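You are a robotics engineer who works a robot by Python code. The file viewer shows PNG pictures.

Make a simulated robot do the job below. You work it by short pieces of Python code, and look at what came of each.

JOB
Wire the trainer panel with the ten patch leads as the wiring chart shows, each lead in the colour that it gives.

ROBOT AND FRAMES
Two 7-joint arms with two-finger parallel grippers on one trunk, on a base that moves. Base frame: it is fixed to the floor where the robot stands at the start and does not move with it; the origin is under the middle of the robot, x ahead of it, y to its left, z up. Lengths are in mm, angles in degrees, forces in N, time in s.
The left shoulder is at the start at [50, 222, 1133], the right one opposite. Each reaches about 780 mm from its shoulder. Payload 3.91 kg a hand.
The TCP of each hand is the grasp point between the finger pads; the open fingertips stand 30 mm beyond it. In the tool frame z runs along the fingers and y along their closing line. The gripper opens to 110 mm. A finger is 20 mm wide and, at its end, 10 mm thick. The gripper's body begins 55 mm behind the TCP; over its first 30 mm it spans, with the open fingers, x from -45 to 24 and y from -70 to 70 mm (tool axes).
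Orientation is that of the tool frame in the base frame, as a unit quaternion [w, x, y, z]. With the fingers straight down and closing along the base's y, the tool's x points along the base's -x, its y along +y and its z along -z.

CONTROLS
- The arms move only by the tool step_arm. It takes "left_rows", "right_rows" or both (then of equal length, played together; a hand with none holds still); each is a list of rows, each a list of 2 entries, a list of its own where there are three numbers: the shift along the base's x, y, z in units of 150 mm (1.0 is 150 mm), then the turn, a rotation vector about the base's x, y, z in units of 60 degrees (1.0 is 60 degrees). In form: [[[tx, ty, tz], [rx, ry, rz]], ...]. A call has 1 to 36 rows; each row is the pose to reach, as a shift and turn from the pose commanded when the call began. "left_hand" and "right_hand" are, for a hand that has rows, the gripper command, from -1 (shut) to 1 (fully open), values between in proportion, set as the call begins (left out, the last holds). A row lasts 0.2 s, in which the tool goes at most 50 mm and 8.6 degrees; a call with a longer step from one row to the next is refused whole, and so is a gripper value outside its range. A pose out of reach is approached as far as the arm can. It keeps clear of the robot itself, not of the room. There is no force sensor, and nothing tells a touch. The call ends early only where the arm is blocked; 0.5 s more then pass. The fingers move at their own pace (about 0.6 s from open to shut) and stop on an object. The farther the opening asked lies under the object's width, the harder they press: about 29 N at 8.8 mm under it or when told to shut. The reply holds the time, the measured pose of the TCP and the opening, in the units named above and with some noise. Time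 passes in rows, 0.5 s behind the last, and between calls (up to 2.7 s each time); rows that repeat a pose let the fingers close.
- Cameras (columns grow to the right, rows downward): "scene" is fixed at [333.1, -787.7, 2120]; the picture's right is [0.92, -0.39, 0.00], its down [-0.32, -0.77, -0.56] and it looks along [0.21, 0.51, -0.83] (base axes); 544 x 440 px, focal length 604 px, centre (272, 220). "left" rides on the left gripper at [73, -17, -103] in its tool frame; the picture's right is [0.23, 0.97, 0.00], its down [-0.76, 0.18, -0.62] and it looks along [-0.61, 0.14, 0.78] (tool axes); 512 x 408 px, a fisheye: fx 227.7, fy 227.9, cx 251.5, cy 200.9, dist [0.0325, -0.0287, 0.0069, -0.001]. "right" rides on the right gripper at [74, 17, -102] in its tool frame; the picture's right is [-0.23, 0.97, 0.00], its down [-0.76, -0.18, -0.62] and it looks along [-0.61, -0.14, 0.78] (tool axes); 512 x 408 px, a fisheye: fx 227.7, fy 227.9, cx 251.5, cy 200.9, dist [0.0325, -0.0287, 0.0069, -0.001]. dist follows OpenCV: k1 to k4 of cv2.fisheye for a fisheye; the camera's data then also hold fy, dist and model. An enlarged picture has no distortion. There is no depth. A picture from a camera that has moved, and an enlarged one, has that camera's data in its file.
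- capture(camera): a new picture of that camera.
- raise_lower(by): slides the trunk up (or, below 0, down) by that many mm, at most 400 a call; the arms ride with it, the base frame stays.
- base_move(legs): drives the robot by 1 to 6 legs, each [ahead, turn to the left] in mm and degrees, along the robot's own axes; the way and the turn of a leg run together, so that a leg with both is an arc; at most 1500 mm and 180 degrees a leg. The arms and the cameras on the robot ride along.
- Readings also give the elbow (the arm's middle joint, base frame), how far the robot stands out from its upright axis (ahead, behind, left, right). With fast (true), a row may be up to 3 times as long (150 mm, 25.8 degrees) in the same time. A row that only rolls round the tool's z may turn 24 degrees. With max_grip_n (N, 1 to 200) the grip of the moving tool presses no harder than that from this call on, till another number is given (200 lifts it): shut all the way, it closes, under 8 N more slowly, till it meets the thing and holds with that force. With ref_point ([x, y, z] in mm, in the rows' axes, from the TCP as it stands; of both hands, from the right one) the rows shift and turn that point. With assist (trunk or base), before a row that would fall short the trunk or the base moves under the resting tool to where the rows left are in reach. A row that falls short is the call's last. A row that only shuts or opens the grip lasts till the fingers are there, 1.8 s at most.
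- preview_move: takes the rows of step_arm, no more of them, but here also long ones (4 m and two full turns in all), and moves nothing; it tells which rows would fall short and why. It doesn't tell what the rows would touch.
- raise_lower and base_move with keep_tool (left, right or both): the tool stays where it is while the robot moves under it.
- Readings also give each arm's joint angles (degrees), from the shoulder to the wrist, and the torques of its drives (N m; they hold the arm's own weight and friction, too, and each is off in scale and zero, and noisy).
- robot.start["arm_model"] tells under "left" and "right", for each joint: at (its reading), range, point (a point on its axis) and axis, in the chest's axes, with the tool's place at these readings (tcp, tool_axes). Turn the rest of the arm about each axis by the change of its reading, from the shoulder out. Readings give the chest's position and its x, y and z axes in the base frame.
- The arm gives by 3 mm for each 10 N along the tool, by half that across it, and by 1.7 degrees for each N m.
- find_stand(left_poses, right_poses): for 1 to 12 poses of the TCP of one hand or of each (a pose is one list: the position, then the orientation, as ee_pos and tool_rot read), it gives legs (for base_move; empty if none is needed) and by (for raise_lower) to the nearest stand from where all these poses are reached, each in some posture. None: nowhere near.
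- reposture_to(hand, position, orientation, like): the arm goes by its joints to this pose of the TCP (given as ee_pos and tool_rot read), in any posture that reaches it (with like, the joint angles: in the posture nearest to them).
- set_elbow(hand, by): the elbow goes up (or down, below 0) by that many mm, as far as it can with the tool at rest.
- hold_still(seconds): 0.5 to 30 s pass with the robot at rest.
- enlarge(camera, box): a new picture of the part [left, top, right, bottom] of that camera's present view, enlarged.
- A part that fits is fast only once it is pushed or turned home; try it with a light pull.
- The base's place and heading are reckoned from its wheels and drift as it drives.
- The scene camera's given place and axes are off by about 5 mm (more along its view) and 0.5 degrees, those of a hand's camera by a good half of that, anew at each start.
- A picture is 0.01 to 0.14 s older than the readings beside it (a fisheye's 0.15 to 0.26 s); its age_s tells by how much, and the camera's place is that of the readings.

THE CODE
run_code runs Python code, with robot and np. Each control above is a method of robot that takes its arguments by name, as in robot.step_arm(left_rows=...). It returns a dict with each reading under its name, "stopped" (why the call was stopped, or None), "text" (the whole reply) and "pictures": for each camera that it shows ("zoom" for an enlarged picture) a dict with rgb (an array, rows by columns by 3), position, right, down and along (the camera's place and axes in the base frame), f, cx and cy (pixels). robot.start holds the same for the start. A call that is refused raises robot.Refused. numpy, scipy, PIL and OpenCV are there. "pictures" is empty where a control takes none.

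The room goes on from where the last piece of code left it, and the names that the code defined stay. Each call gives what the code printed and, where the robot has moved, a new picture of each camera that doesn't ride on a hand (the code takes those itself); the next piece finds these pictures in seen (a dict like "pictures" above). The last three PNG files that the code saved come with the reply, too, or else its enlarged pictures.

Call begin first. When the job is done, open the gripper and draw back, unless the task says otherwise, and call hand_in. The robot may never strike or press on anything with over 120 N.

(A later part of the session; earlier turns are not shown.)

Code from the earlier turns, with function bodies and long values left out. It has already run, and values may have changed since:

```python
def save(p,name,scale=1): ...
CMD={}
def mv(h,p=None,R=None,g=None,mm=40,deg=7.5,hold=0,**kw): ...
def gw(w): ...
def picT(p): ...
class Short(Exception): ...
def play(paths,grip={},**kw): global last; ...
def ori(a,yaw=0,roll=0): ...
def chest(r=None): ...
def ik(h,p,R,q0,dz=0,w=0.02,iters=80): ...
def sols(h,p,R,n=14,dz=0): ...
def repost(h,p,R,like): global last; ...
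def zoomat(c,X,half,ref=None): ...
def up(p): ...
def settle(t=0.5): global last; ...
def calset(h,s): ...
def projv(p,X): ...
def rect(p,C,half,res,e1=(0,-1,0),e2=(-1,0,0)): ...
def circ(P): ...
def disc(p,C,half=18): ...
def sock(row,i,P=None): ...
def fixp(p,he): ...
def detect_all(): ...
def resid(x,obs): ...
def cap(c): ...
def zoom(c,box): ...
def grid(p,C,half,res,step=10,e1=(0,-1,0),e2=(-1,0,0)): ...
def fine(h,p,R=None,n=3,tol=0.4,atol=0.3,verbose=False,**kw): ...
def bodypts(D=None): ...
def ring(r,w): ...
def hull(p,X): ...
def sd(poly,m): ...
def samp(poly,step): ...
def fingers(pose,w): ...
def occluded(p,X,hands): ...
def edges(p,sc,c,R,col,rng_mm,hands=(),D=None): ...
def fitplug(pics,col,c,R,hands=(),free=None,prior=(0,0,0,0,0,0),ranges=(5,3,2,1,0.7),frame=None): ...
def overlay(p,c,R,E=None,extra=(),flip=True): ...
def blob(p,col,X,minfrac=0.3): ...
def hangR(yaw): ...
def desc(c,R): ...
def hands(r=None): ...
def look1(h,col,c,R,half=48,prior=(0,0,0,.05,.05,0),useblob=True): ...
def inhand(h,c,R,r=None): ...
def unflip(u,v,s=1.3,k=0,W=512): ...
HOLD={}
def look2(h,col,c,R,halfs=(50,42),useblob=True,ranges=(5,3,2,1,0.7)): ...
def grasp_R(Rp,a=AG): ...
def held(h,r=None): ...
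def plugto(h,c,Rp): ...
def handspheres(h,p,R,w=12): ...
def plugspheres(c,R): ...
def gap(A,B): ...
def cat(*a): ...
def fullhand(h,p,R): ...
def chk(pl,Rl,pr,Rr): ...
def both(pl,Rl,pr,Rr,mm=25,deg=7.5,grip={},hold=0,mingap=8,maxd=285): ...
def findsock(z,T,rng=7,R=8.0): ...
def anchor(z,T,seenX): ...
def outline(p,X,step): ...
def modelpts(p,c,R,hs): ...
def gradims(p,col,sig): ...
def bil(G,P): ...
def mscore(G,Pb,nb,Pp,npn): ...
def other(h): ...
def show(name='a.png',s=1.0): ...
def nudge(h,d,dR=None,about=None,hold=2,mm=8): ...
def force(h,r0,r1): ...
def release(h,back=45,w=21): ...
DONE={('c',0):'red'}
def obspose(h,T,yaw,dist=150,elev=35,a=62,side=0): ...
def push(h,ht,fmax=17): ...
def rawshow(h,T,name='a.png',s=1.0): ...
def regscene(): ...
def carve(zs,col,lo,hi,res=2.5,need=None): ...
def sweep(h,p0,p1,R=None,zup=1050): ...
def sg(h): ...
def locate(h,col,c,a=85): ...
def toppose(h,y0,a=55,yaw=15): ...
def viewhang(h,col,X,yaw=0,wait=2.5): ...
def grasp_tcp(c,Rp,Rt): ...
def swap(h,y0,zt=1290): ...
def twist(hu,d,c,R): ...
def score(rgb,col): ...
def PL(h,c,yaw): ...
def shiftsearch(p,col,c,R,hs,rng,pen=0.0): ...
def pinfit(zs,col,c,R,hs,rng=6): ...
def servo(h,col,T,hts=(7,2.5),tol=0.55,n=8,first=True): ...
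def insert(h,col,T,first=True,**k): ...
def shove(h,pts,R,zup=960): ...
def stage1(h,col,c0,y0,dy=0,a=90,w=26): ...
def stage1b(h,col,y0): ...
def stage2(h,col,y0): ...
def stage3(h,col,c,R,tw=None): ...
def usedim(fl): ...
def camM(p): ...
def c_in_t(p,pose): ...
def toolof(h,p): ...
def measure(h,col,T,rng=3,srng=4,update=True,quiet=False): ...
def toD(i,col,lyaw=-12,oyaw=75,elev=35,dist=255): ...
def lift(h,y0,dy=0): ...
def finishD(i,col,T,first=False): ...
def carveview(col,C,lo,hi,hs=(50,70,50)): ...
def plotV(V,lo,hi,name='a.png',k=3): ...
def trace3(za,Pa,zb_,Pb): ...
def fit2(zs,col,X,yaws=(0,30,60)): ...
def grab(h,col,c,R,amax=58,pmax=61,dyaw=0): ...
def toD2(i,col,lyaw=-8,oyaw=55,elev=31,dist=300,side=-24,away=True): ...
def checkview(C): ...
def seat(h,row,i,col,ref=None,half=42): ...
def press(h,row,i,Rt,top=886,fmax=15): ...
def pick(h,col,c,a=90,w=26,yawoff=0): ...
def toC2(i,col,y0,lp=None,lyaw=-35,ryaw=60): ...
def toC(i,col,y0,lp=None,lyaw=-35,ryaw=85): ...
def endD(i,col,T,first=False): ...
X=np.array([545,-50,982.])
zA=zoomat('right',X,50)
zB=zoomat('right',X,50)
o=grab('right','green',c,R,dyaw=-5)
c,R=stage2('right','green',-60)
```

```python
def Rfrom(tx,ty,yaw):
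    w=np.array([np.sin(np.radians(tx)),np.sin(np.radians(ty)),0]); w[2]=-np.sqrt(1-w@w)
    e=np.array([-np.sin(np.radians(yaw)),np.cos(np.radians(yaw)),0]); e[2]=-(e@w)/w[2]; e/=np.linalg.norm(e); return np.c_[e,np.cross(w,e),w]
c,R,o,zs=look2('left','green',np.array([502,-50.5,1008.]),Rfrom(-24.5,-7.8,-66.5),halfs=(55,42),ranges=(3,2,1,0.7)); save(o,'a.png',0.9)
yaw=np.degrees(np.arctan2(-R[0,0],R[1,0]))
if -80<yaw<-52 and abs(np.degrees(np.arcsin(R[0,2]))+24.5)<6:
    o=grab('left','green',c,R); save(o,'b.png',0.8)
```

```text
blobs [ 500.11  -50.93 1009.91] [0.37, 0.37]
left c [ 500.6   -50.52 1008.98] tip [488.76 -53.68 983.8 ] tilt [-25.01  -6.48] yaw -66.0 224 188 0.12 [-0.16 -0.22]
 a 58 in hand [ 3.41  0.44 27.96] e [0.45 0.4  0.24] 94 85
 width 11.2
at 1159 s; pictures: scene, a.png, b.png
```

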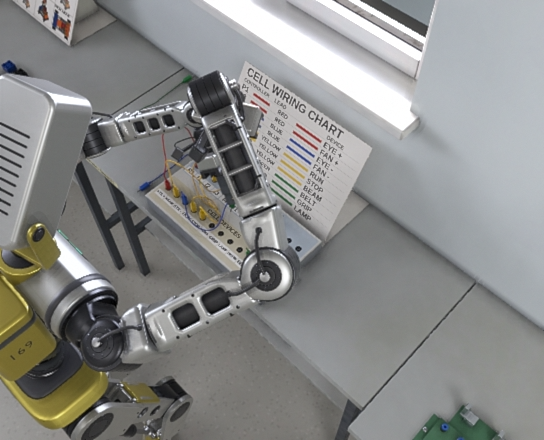

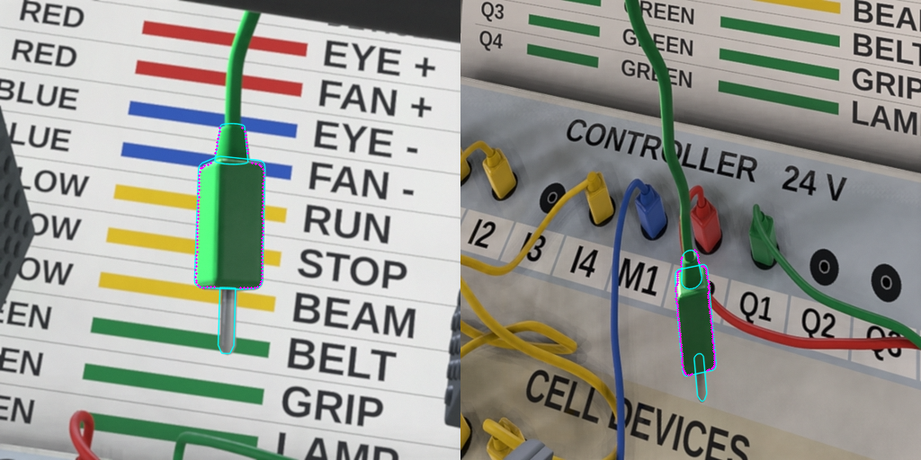

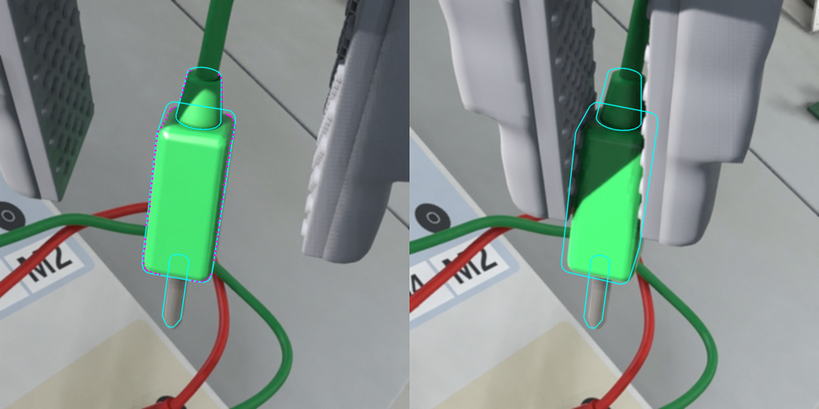

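```python
def toC2(i,col,y0,lp=None,lyaw=-35,ryaw=88):
    T=sock('c',i)+[0,0,1]; y=T[1]; lp=np.array(lp if lp is not None else [430,y-18,945],float)
    both(*PL('left',[450,y0+10,1020],-30),*PL('right',[565,y0-70,1225],70),maxd=300)
    both(*PL('left',[420,max(y0-20,lp[1]),990],lyaw),*PL('right',[600,min(y0-70,y-30),1090],80))
    both(*PL('left',[420,lp[1],lp[2]+10],lyaw),*PL('right',[600,y-10,990],ryaw))
    both(*PL('left',lp,lyaw),*PL('right',T+[0,0,90],ryaw),mm=20)
    mv('right',*PL('right',T+[0,0,43],ryaw),mm=12); settle(0.7)
    save(np.hstack([up(cap('left')),up(cap('right'))]),'b.png',1.0)
    T,off,R=measure('right',col,T,7,7); show('a.png',1.0); return T
T=toC2(9,'green',-60)
```

```text
sock [ 590.12 -112.67  845.06] [(0.64, 0.77), (0.61, 0.59)] off [ 2.98 -0.04 14.62] tilt [ 0.75 -0.96] 124 0.08 hold [ 0.29  1.3  29.79]
at 1168 s; pictures: scene, b.png, a.png
```

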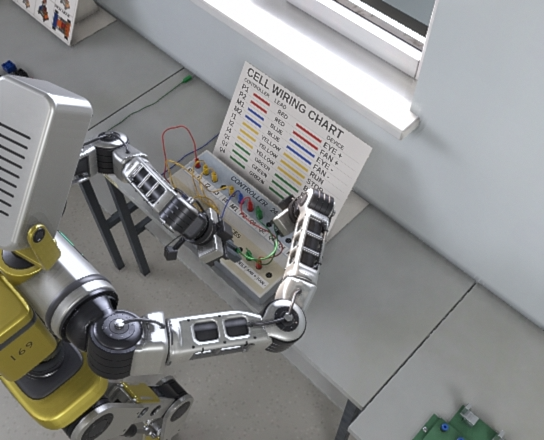

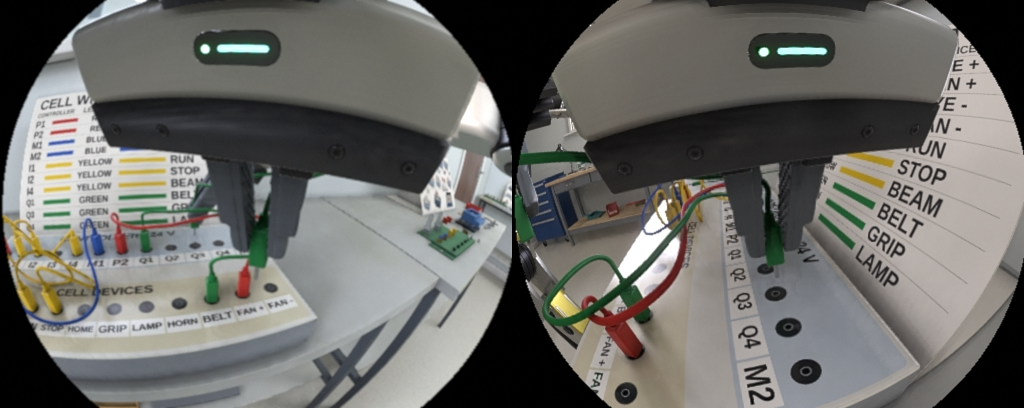

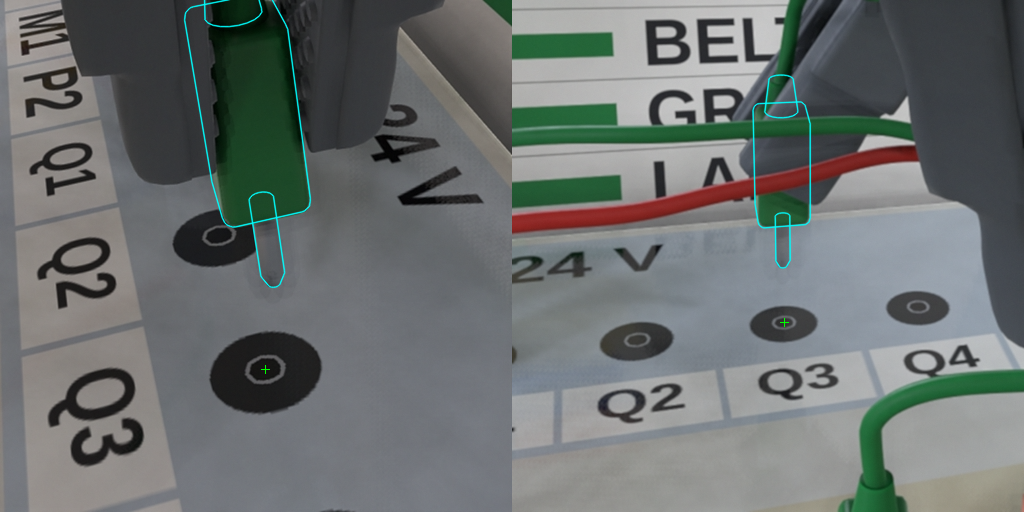

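```python
T,ok=insert('right','green',T,first=False)
if ok:
    release('right',back=35); DONE[('c',9)]='green'; checkview([520,-140,950])
```

```text
sock [ 590.15 -112.66  845.05] [(0.64, 0.77), (0.62, 0.59)] off [ 2.99 -0.09 14.61] tilt [ 0.78 -0.99] 125 0.09 hold [ 0.34  1.28 29.81]
sock [ 590.51 -112.16  845.31] [(0.62, 0.75), (0.62, 0.58)] off [-0.1   0.78  6.78] tilt [0.23 0.32] 114 0.15 hold [ 0.5   1.32 29.44]
sock [ 590.09 -112.27  845.62] [(0.6, 0.7), (0.59, 0.58)] off [-0.03 -0.61  2.8 ] tilt [-0.07 -0.04] 97 0.1 hold [ 0.13  1.23 30.28]
sock [ 590.16 -112.37  845.47] [(0.59, 0.74), (0.58, 0.6)] off [-0.2  -0.24  2.86] tilt [-0.11  0.02] 94 0.08 hold [ 0.06  1.18 30.39]
4:3.5/3N 7:7.2/3N 10:8.4/4N 13:9.4/8N 16:12.2/7N 19:13.8/8N 22:13.8/13N 25:13.9/18N lat [0.18 0.68] [4.58 5.9 ] OK
at 1180 s; pictures: scene, a.png, b.png, c.png
```

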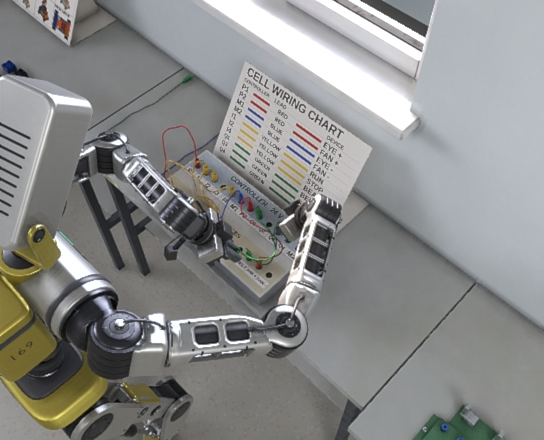

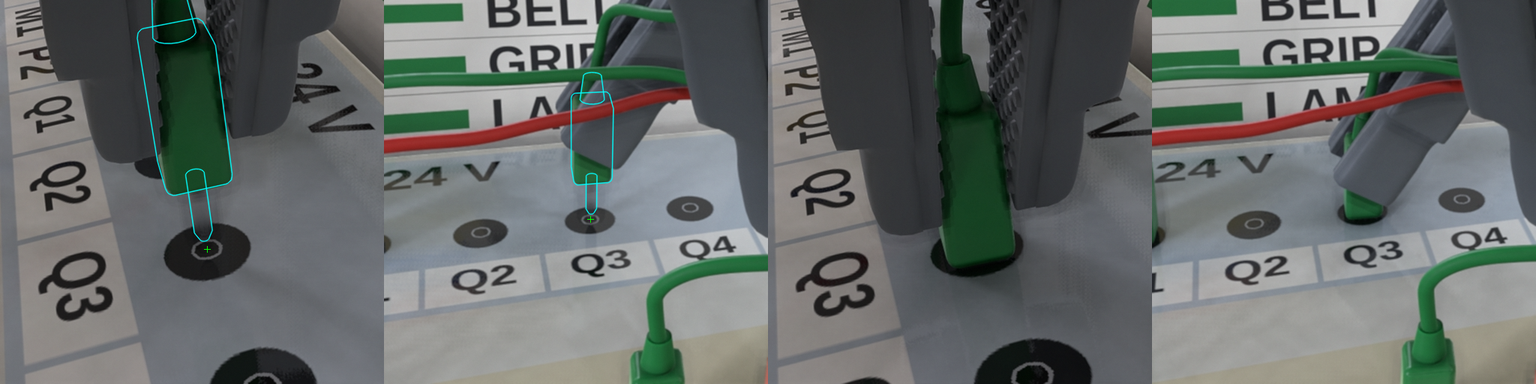

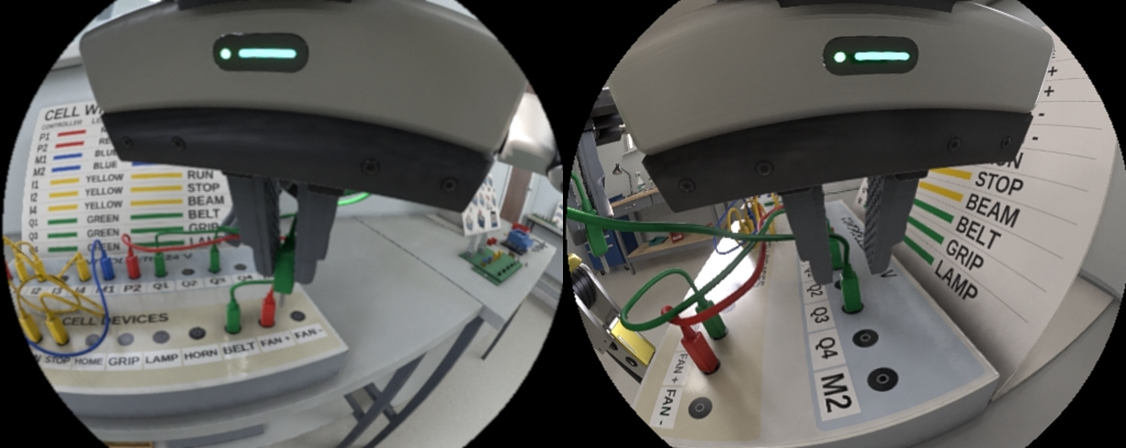

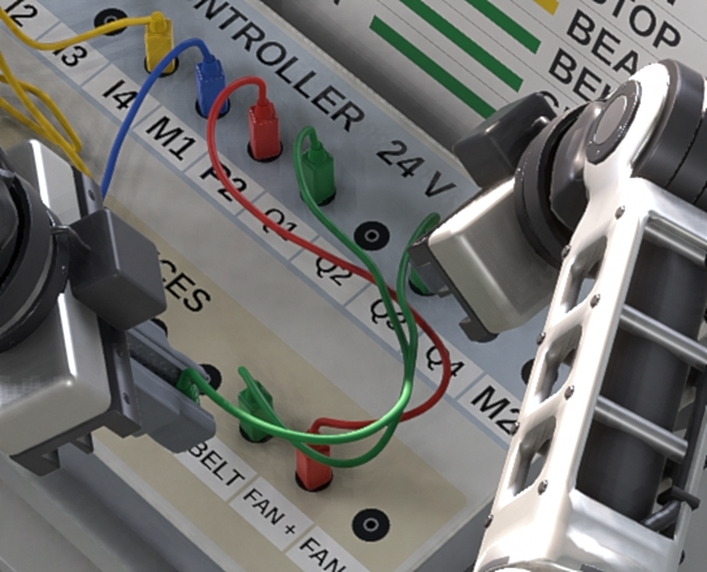

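```python
import inspect
print(CMD, HOLD, DONE)
S=cap('scene')
from PIL import Image
Image.fromarray(S['rgb']).resize((1088,880)).save('s.png')
```

```text
{'left': (array([ 420.41, -125.59,  970.99]), array([[-0.71,  0.57,  0.41],
       [ 0.5 ,  0.82, -0.28],
       [-0.49, -0.  , -0.87]])), 'right': (array([ 589.21, -145.85,  913.6 ]), array([[-0.04, -1.  ,  0.01],
       [-0.85,  0.03,  0.53],
       [-0.53,  0.01, -0.85]]))} {'left': (array([ 3.41,  1.2 , 27.96]), array([[ 0.  , -0.87,  0.49],
       [ 1.  ,  0.  ,  0.  ],
       [ 0.  ,  0.49,  0.87]])), 'right': None} {('c', 0): 'red', ('d', 0): 'red', ('c', 1): 'yellow', ('d', 3): 'yellow', ('c', 2): 'yellow', ('d', 4): 'yellow', ('c', 4): 'yellow', ('d', 1): 'yellow', ('c', 5): 'blue', ('d', 2): 'blue', ('c', 6): 'red', ('d', 10): 'red', ('c', 7): 'green', ('d', 9): 'green', ('c', 9): 'green'}
at 1180 s; pictures: s.png
```

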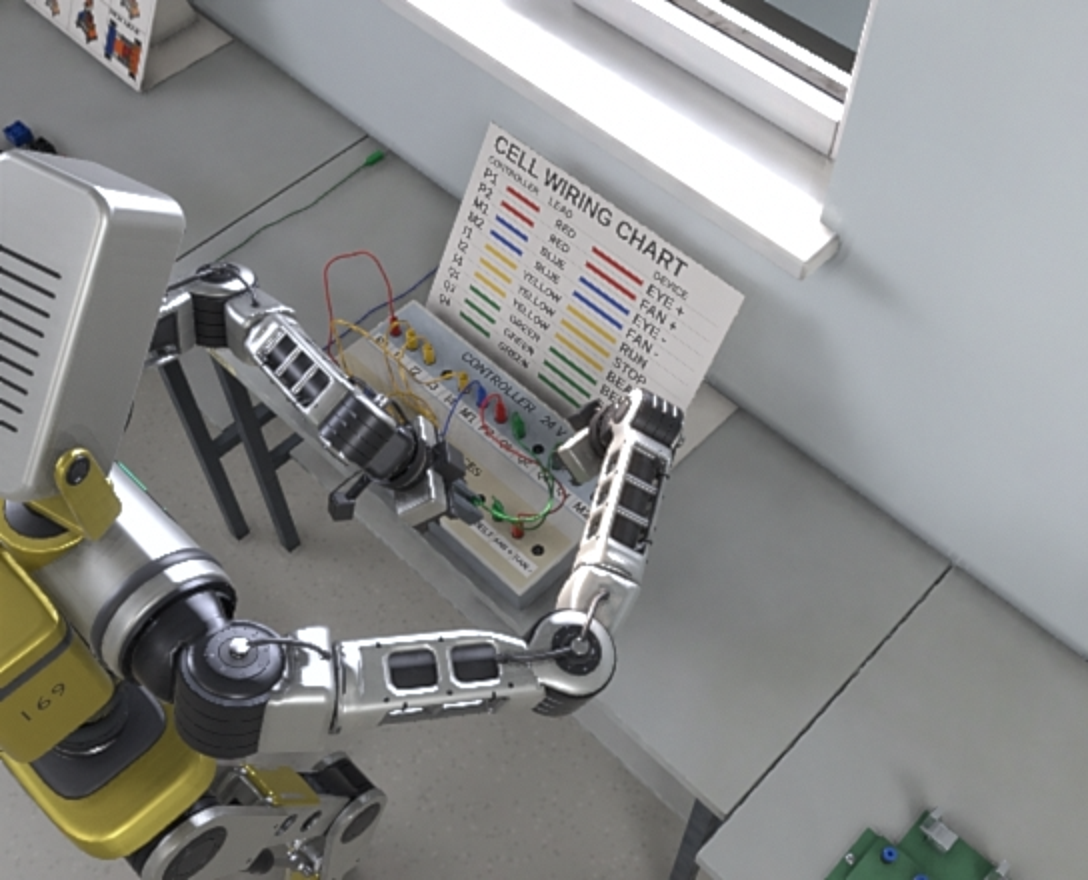

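```python
checkview([530,-130,920])
```

```text
at 1180 s; pictures: b.png, c.png
```

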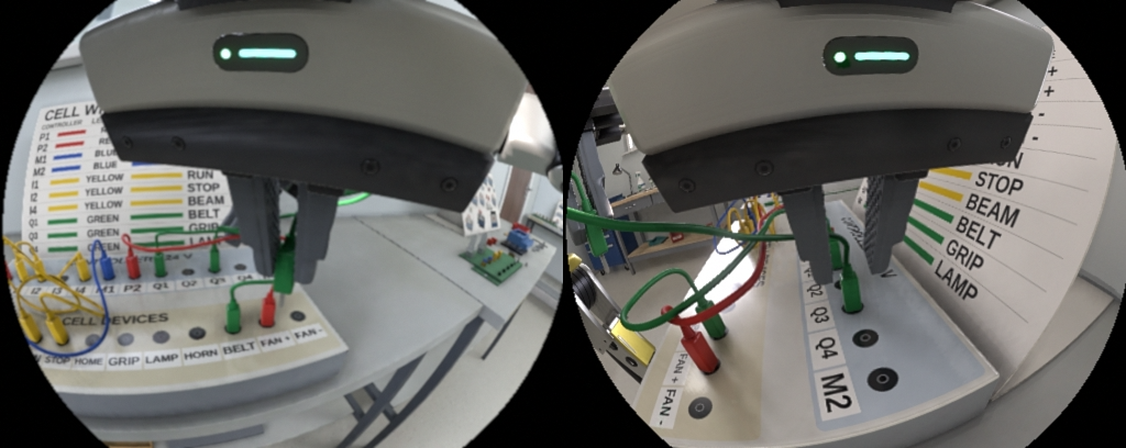

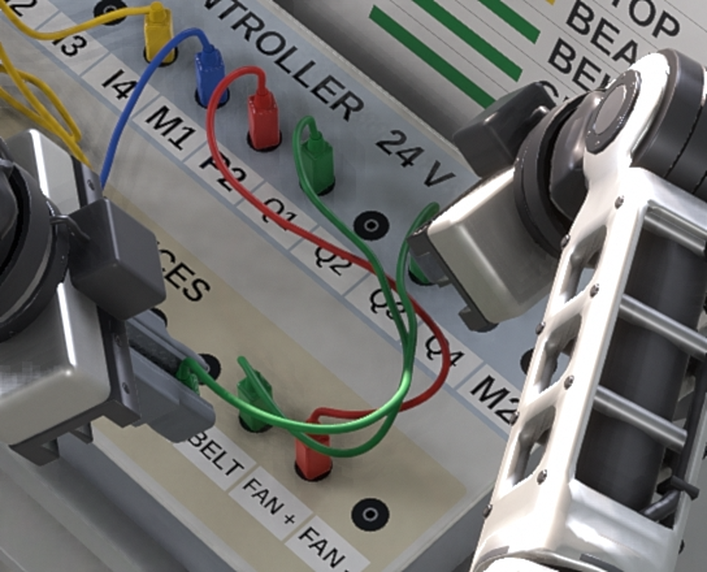

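```python
mv('right',[600,-200,935],mm=12)
mv('right',[600,-290,975],mm=15)
checkview([530,-130,920])
```

```text
at 1183 s; pictures: scene, b.png, c.png
```

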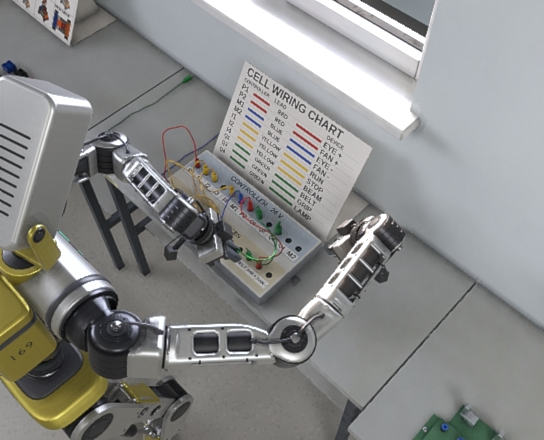

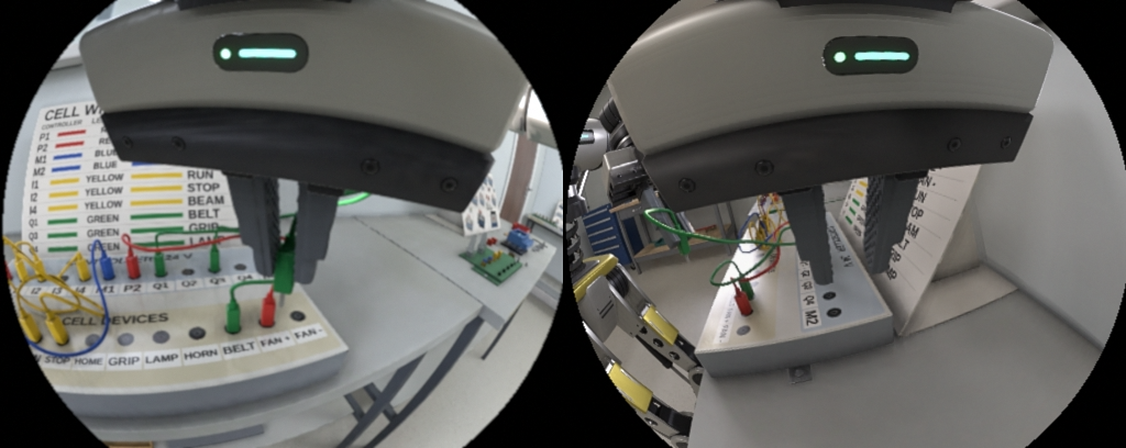

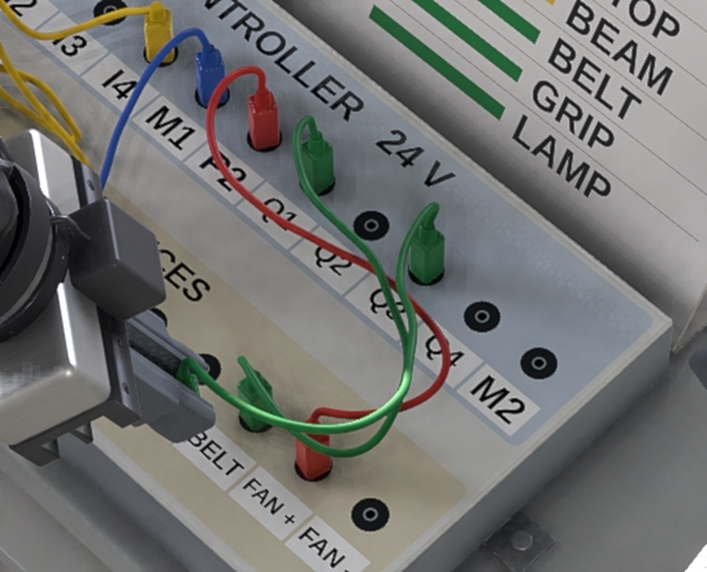

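```python
T=sock('d',6)+[0,0,1]; lyaw=-8
for a in [(56,295,32,-24),(54,320,33,-24),(52,330,34,-24)]:
    Rr=obspose('right',T,a[0],dist=a[1],elev=a[2],side=a[3]); print(a,Rr[0],chk(*PL('left',T+[0,0,28],lyaw),*Rr))
both(*PL('left',T+[-45,-50,130],-20),*CMD['right'],mm=15)
both(*PL('left',T+[-20,0,110],lyaw),[470,-330,1010],ori(60,55),mm=15)
settle(0.5)
checkview([520,-80,920])
```

```text
(56, 295, 32, -24) [ 451.13 -173.95  945.87] (47.44207989046505, None)
(54, 320, 33, -24) [ 434.79 -187.33  963.83] (68.21652475507679, None)
(52, 330, 34, -24) [ 425.48 -189.51  974.07] (75.58302336487907, None)
at 1187 s; pictures: scene, b.png, c.png
```

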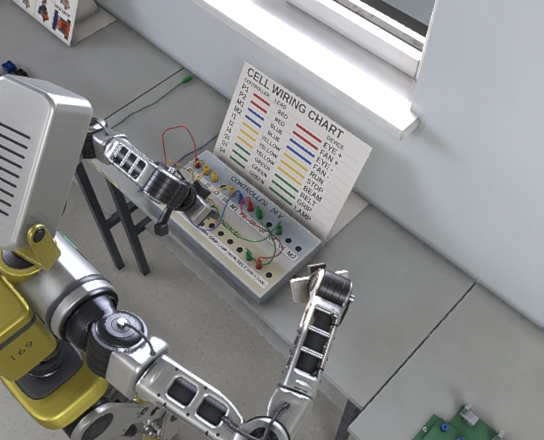

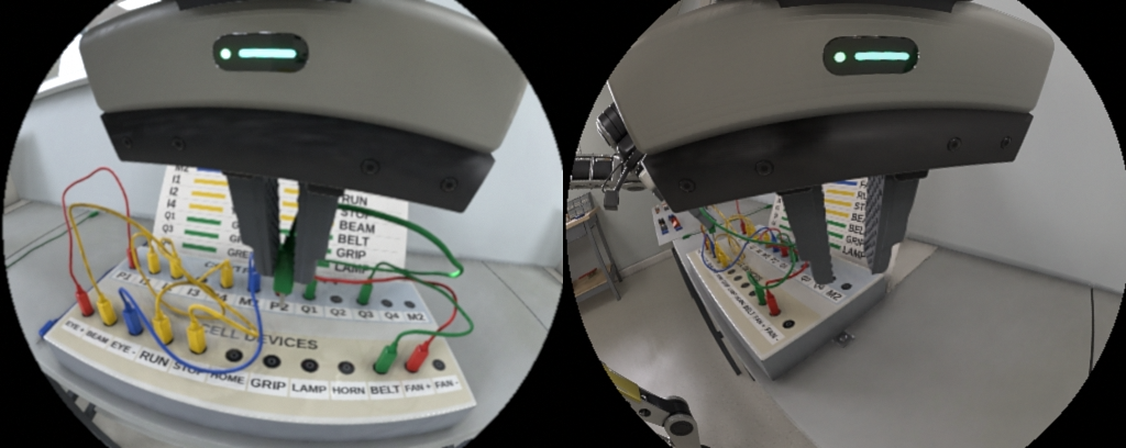

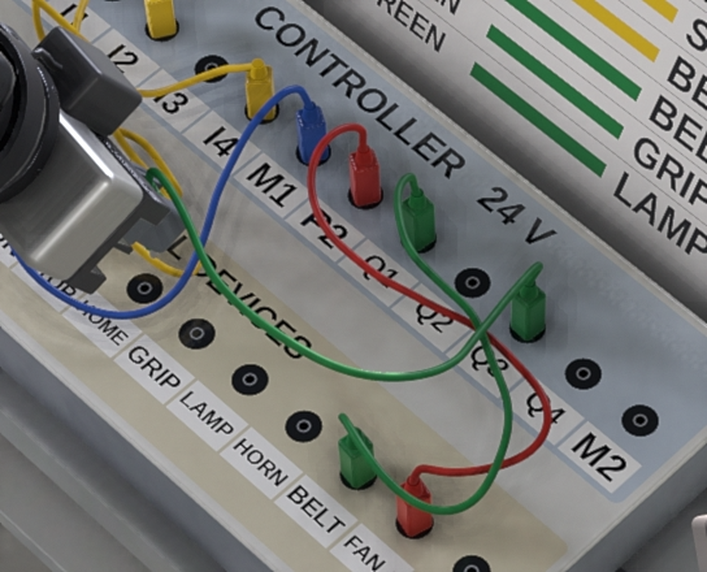

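```python
Rr=obspose('right',T,54,dist=315,elev=33,side=-24)
both(*PL('left',T+[-10,0,85],lyaw),[435,-260,995],Rr[1],mm=15)
both(*PL('left',T+[-5,0,70],lyaw),*Rr,mm=15)
both(*PL('left',T+[0,0,43],lyaw),*Rr,mm=12); settle(0.5)
save(np.hstack([up(cap('left')),up(cap('right'))]),'b.png',1.0)
T,off,R=measure('left','green',T,7,7); show('a.png',1.0)
```

```text
sock [486.41 -10.41 845.39] [(0.54, 0.68), (0.61, 0.69)] off [ 1.11 -0.76 14.51] tilt [-4.07  0.36] 74 -0.13 hold [ 1.92  0.73 29.53]
at 1192 s; pictures: scene, b.png, a.png
```

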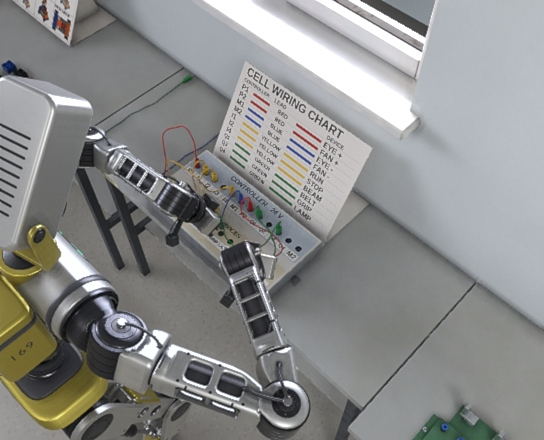

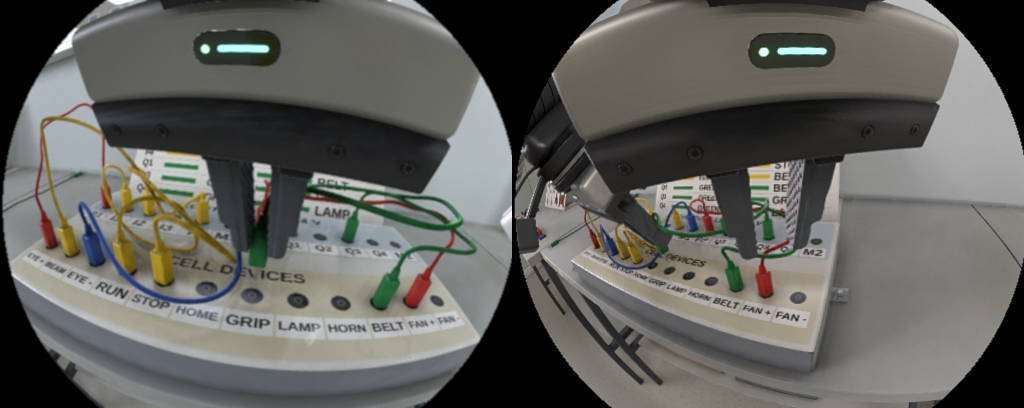

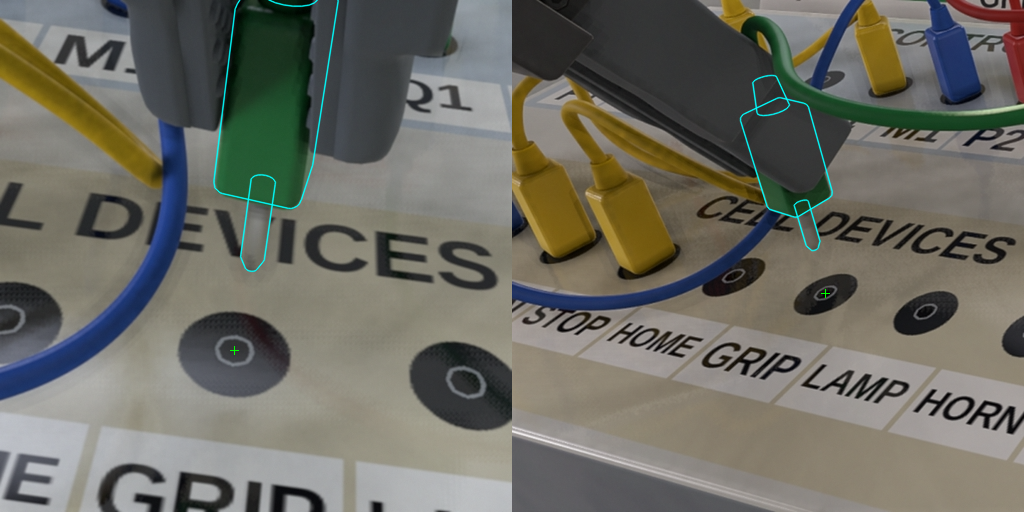

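```python
T,ok=insert('left','green',T,first=False); print(ok)
```

```text
sock [486.42 -10.35 845.29] [(0.57, 0.65), (0.59, 0.72)] off [ 1.17 -0.8  14.53] tilt [-3.93  0.22] 77 -0.07 hold [ 1.9   0.82 29.56]
sock [484.91 -12.41 846.92] [(0.59, 0.73), (0.6, 0.69)] off [0.33 0.1  6.33] tilt [-0.28 -0.48] 84 -0.15 hold [ 2.35  0.71 28.64]
sock [486.39 -10.25 844.99] [(0.6, 0.73), (0.59, 0.71)] off [ 0.54 -0.72  3.04] tilt [-0.17 -0.21] 67 -0.04 hold [ 1.43  0.88 30.84]
sock [485.6  -11.15 845.53] [(0.6, 0.7), (0.59, 0.69)] off [-0.08  0.11  2.69] tilt [0.4  0.05] 59 -0.19 hold [ 2.18  0.5  29.04]
4:1.3/2N 7:3.3/5N 10:7.0/5N 13:8.1/7N 16:12.4/9N 19:12.0/12N 22:12.0/14N 25:12.1/20N lat [-0.08 -0.18] [ 0.91 -3.29] OK
True
at 1202 s; pictures: scene, a.png
```

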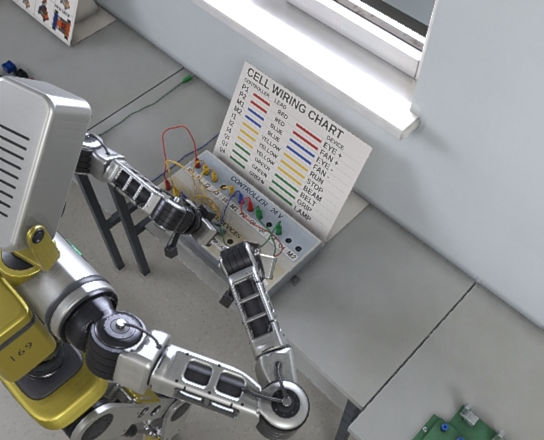

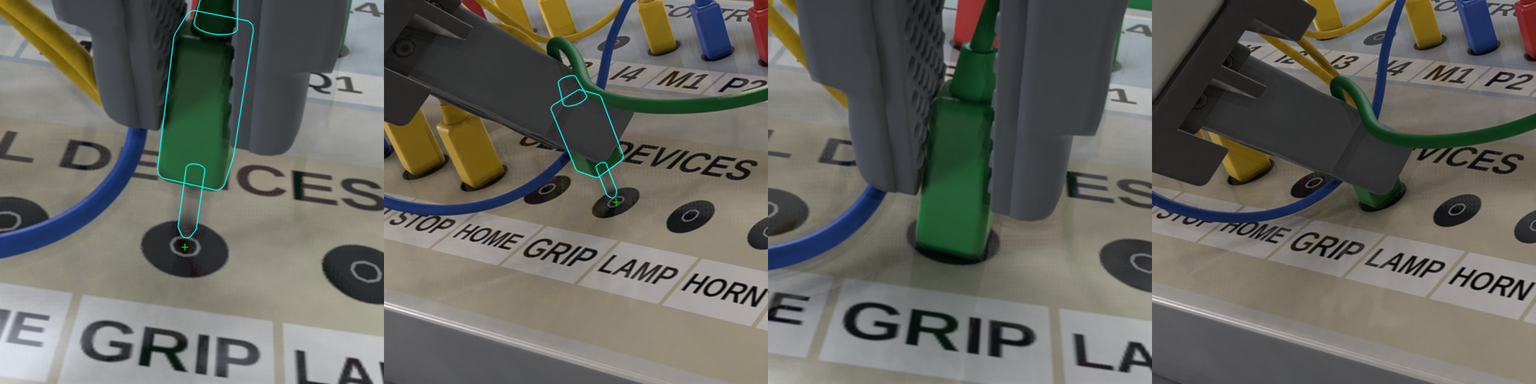

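```python
release('left',back=40,w=19); DONE[('d',6)]='green'
settle(0.5)
save(np.hstack([up(zoomat('left',T+[0,0,30],80)),up(zoomat('right',T+[0,0,30],70))]),'a.png',1.0)
checkview([520,-60,900])
```

```text
at 1205 s; pictures: scene, a.png, b.png, c.png
```

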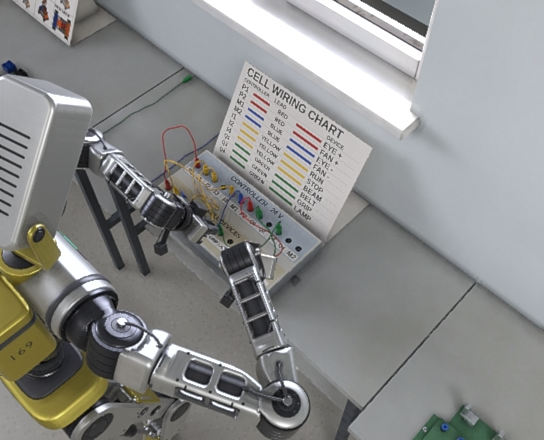

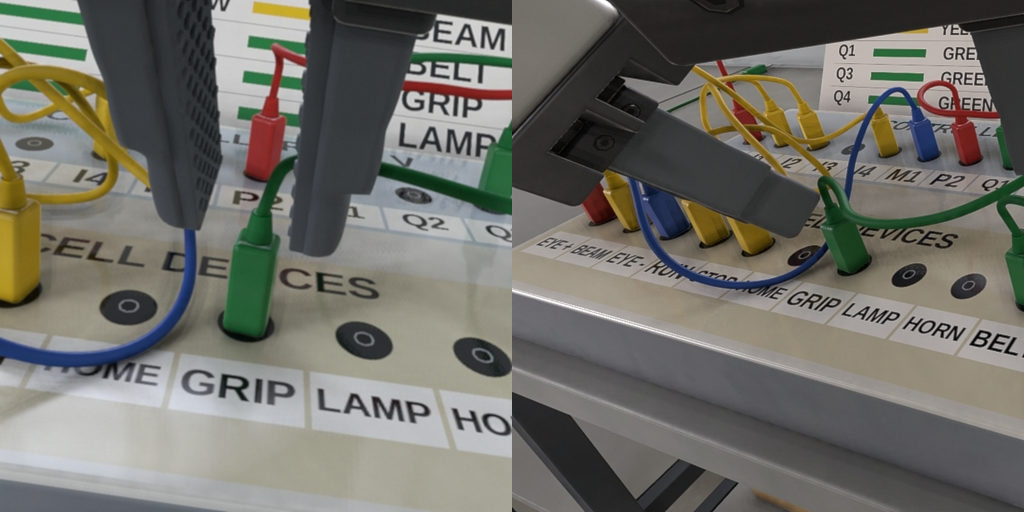

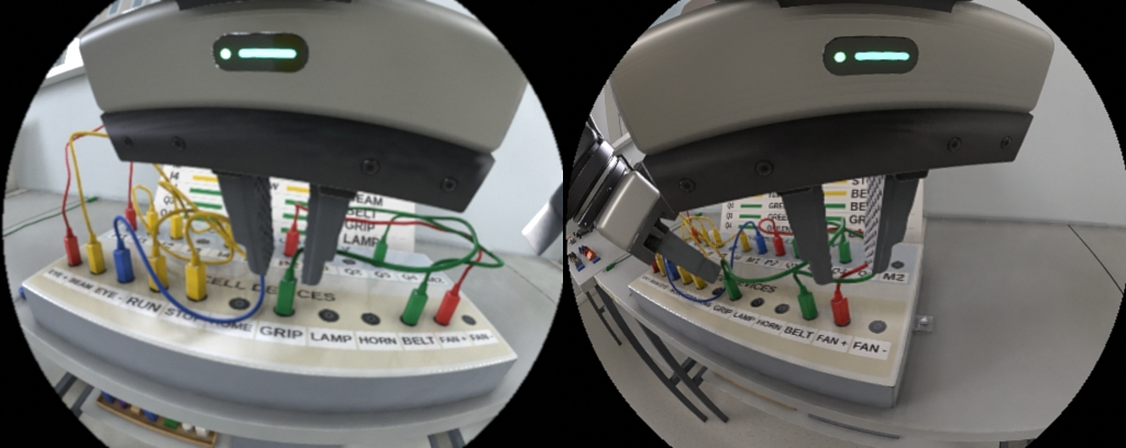

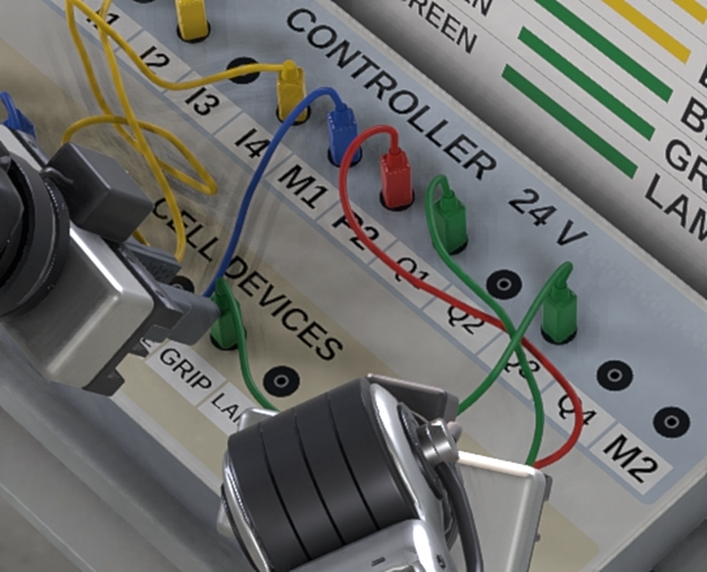

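```python
mv('left',CMD['left'][0]+[-35,10,20],mm=15); mv('left',[410,-20,985],ori(55,-15),mm=20); mv('left',g=1,hold=2)
mv('right',[440,-260,1000],mm=15)
mv('right',[450,-350,990],ori(58,50),mm=20); mv('right',[520,-350,985],ori(58,75),g=1,mm=20); settle(0.5); checkview([530,-90,880])
```

```text
at 1214 s; pictures: scene, b.png, c.png
```

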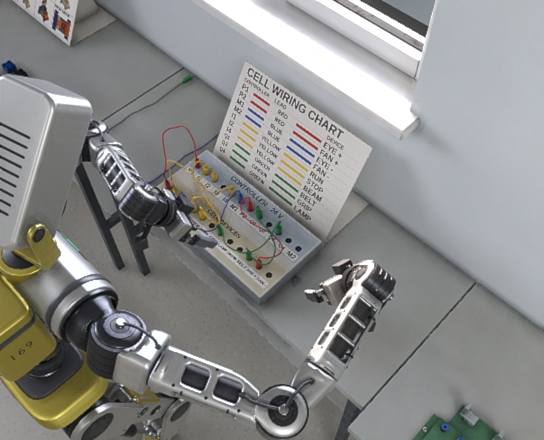

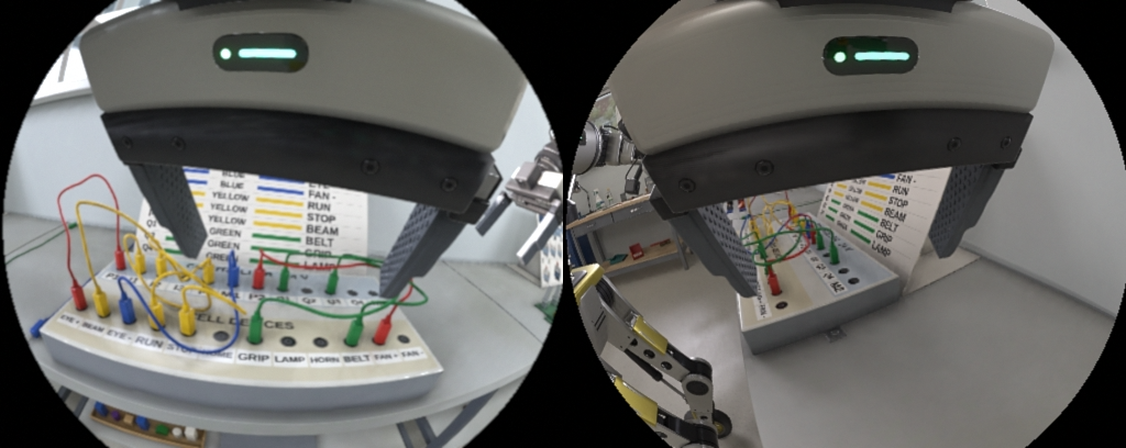

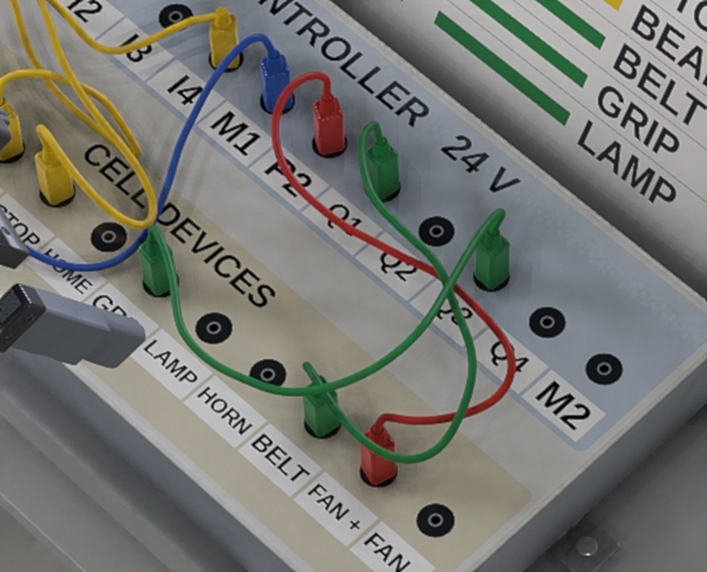

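```python
C=np.array([520,-100,890.])
zs=[zoomat('scene',C,48,S),zoomat('left',C,110),zoomat('right',C,70)]
mv('left',[410,-90,985],ori(55,5),mm=20); settle(0.5); zs.append(zoomat('left',C,115))
from PIL import ImageDraw
def plan(Gs,name='a.png'):
    im=Image.new('RGB',(1200,800),'white'); d=ImageDraw.Draw(im)
    P=lambda x,y:(int((40-y)*4),int((640-x)*4))
    for r in 'cd':
        for i in range(12):
            u,v=P(*sock(r,i)[:2]); d.ellipse([u-32,v-32,u+32,v+32],outline='black'); d.text((u-8,v-5),r+str(i),fill='black')
    for col,G in Gs:
        for g in G[np.argsort(G[:,2])]:
            u,v=P(*g[:2]); t=np.clip((g[2]-860)/100,0,1); k=int(60+195*t)
            d.ellipse([u-4,v-4,u+4,v+4],fill={'green':(0,k,0),'red':(k,0,0),'blue':(0,0,k),'yellow':(k,k,0)}[col])
    im.save(name)
Gg=carve(zs,'green',[440,-220,850],[620,20,970]); Gr=carve(zs,'red',[440,-220,850],[620,20,970])
plan([('green',Gg),('red',Gr)])
for y in range(-15,-120,-10):
    m=(abs(Gg[:,1]-y)<3)&(Gg[:,0]<530); 
    if m.any(): print(y,Gg[m].min(0),Gg[m].max(0))
save(np.hstack([up(z) for z in zs[1:]]),'b.png',0.9)
```

```text
-15 [472.5 -17.5 850. ] [495.  -12.5 900. ]
-25 [472.5 -27.5 892.5] [485.  -22.5 902.5]
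-35 [467.5 -37.5 895. ] [482.5 -32.5 905. ]
-45 [460.  -47.5 900. ] [475.  -42.5 907.5]
-55 [455.  -57.5 900. ] [467.5 -52.5 907.5]
-65 [455.  -67.5 897.5] [460.  -62.5 907.5]
-75 [455.  -77.5 900. ] [457.5 -72.5 907.5]
-85 [457.5 -87.5 900. ] [457.5 -82.5 902.5]
-95 [457.5 -95.  902.5] [460.  -92.5 905. ]
-105 [ 460.  -107.5  850. ] [ 495.  -102.5  910. ]
-115 [ 457.5 -117.5  852.5] [ 502.5 -112.5  920. ]
at 1216 s; pictures: scene, a.png, b.png
```

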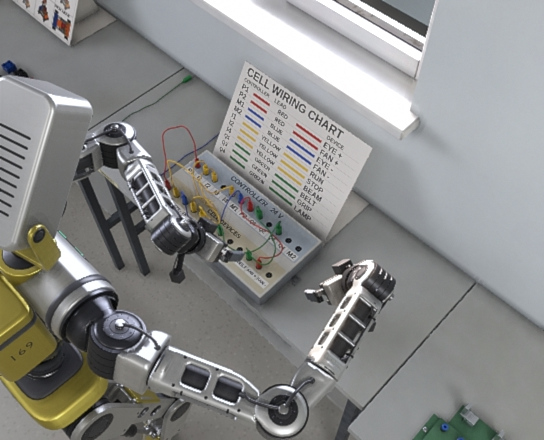

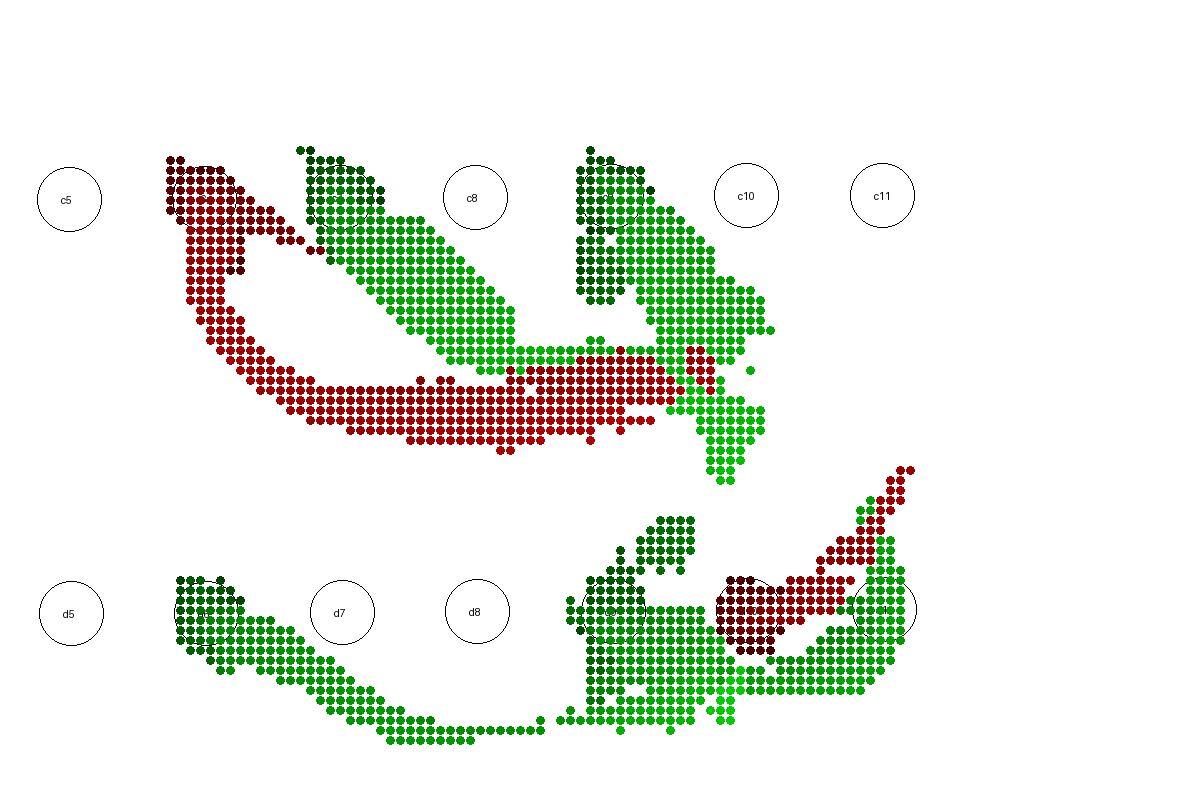

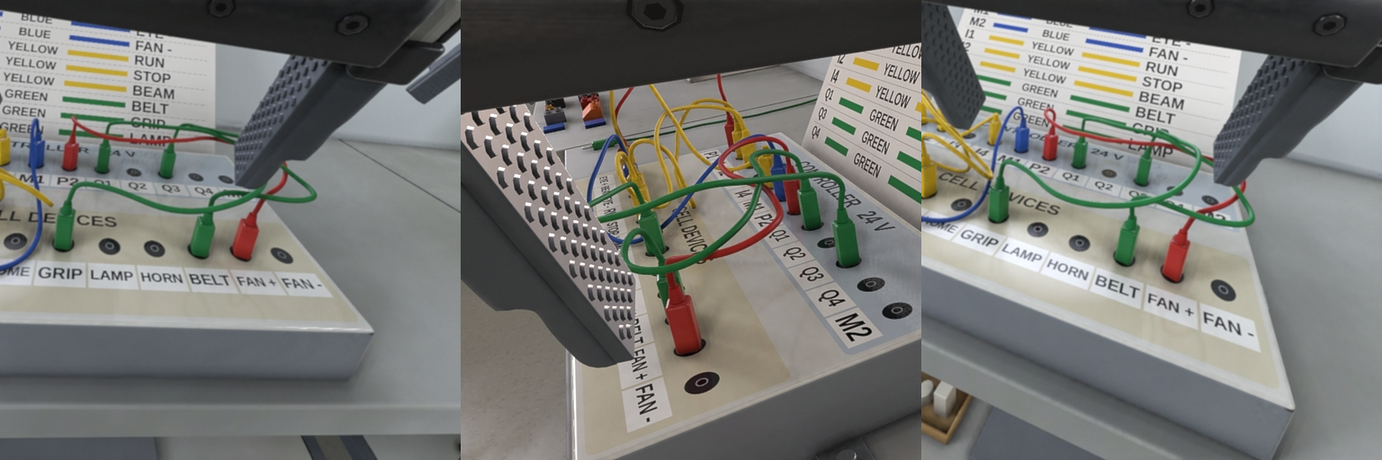

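```python
mv('right',[450,-340,1000],ori(58,45),mm=20)
mv('right',[440,-300,1010],ori(58,30),mm=20)
mv('left',[400,-70,1080],ori(58,0),mm=25)
mv('left',[400,200,1110],ori(62,0),mm=30)
mv('left',[420,420,1100],ori(75,0),mm=30)
mv('left',[460,490,980],ori(80,0),mm=25); settle(0.5)
save(up(cap('left')),'a.png',1.8)
save(zoomat('scene',[560,380,810],110,S),'b.png',1.5)
```

```text
at 1227 s; pictures: scene, a.png, b.png
```

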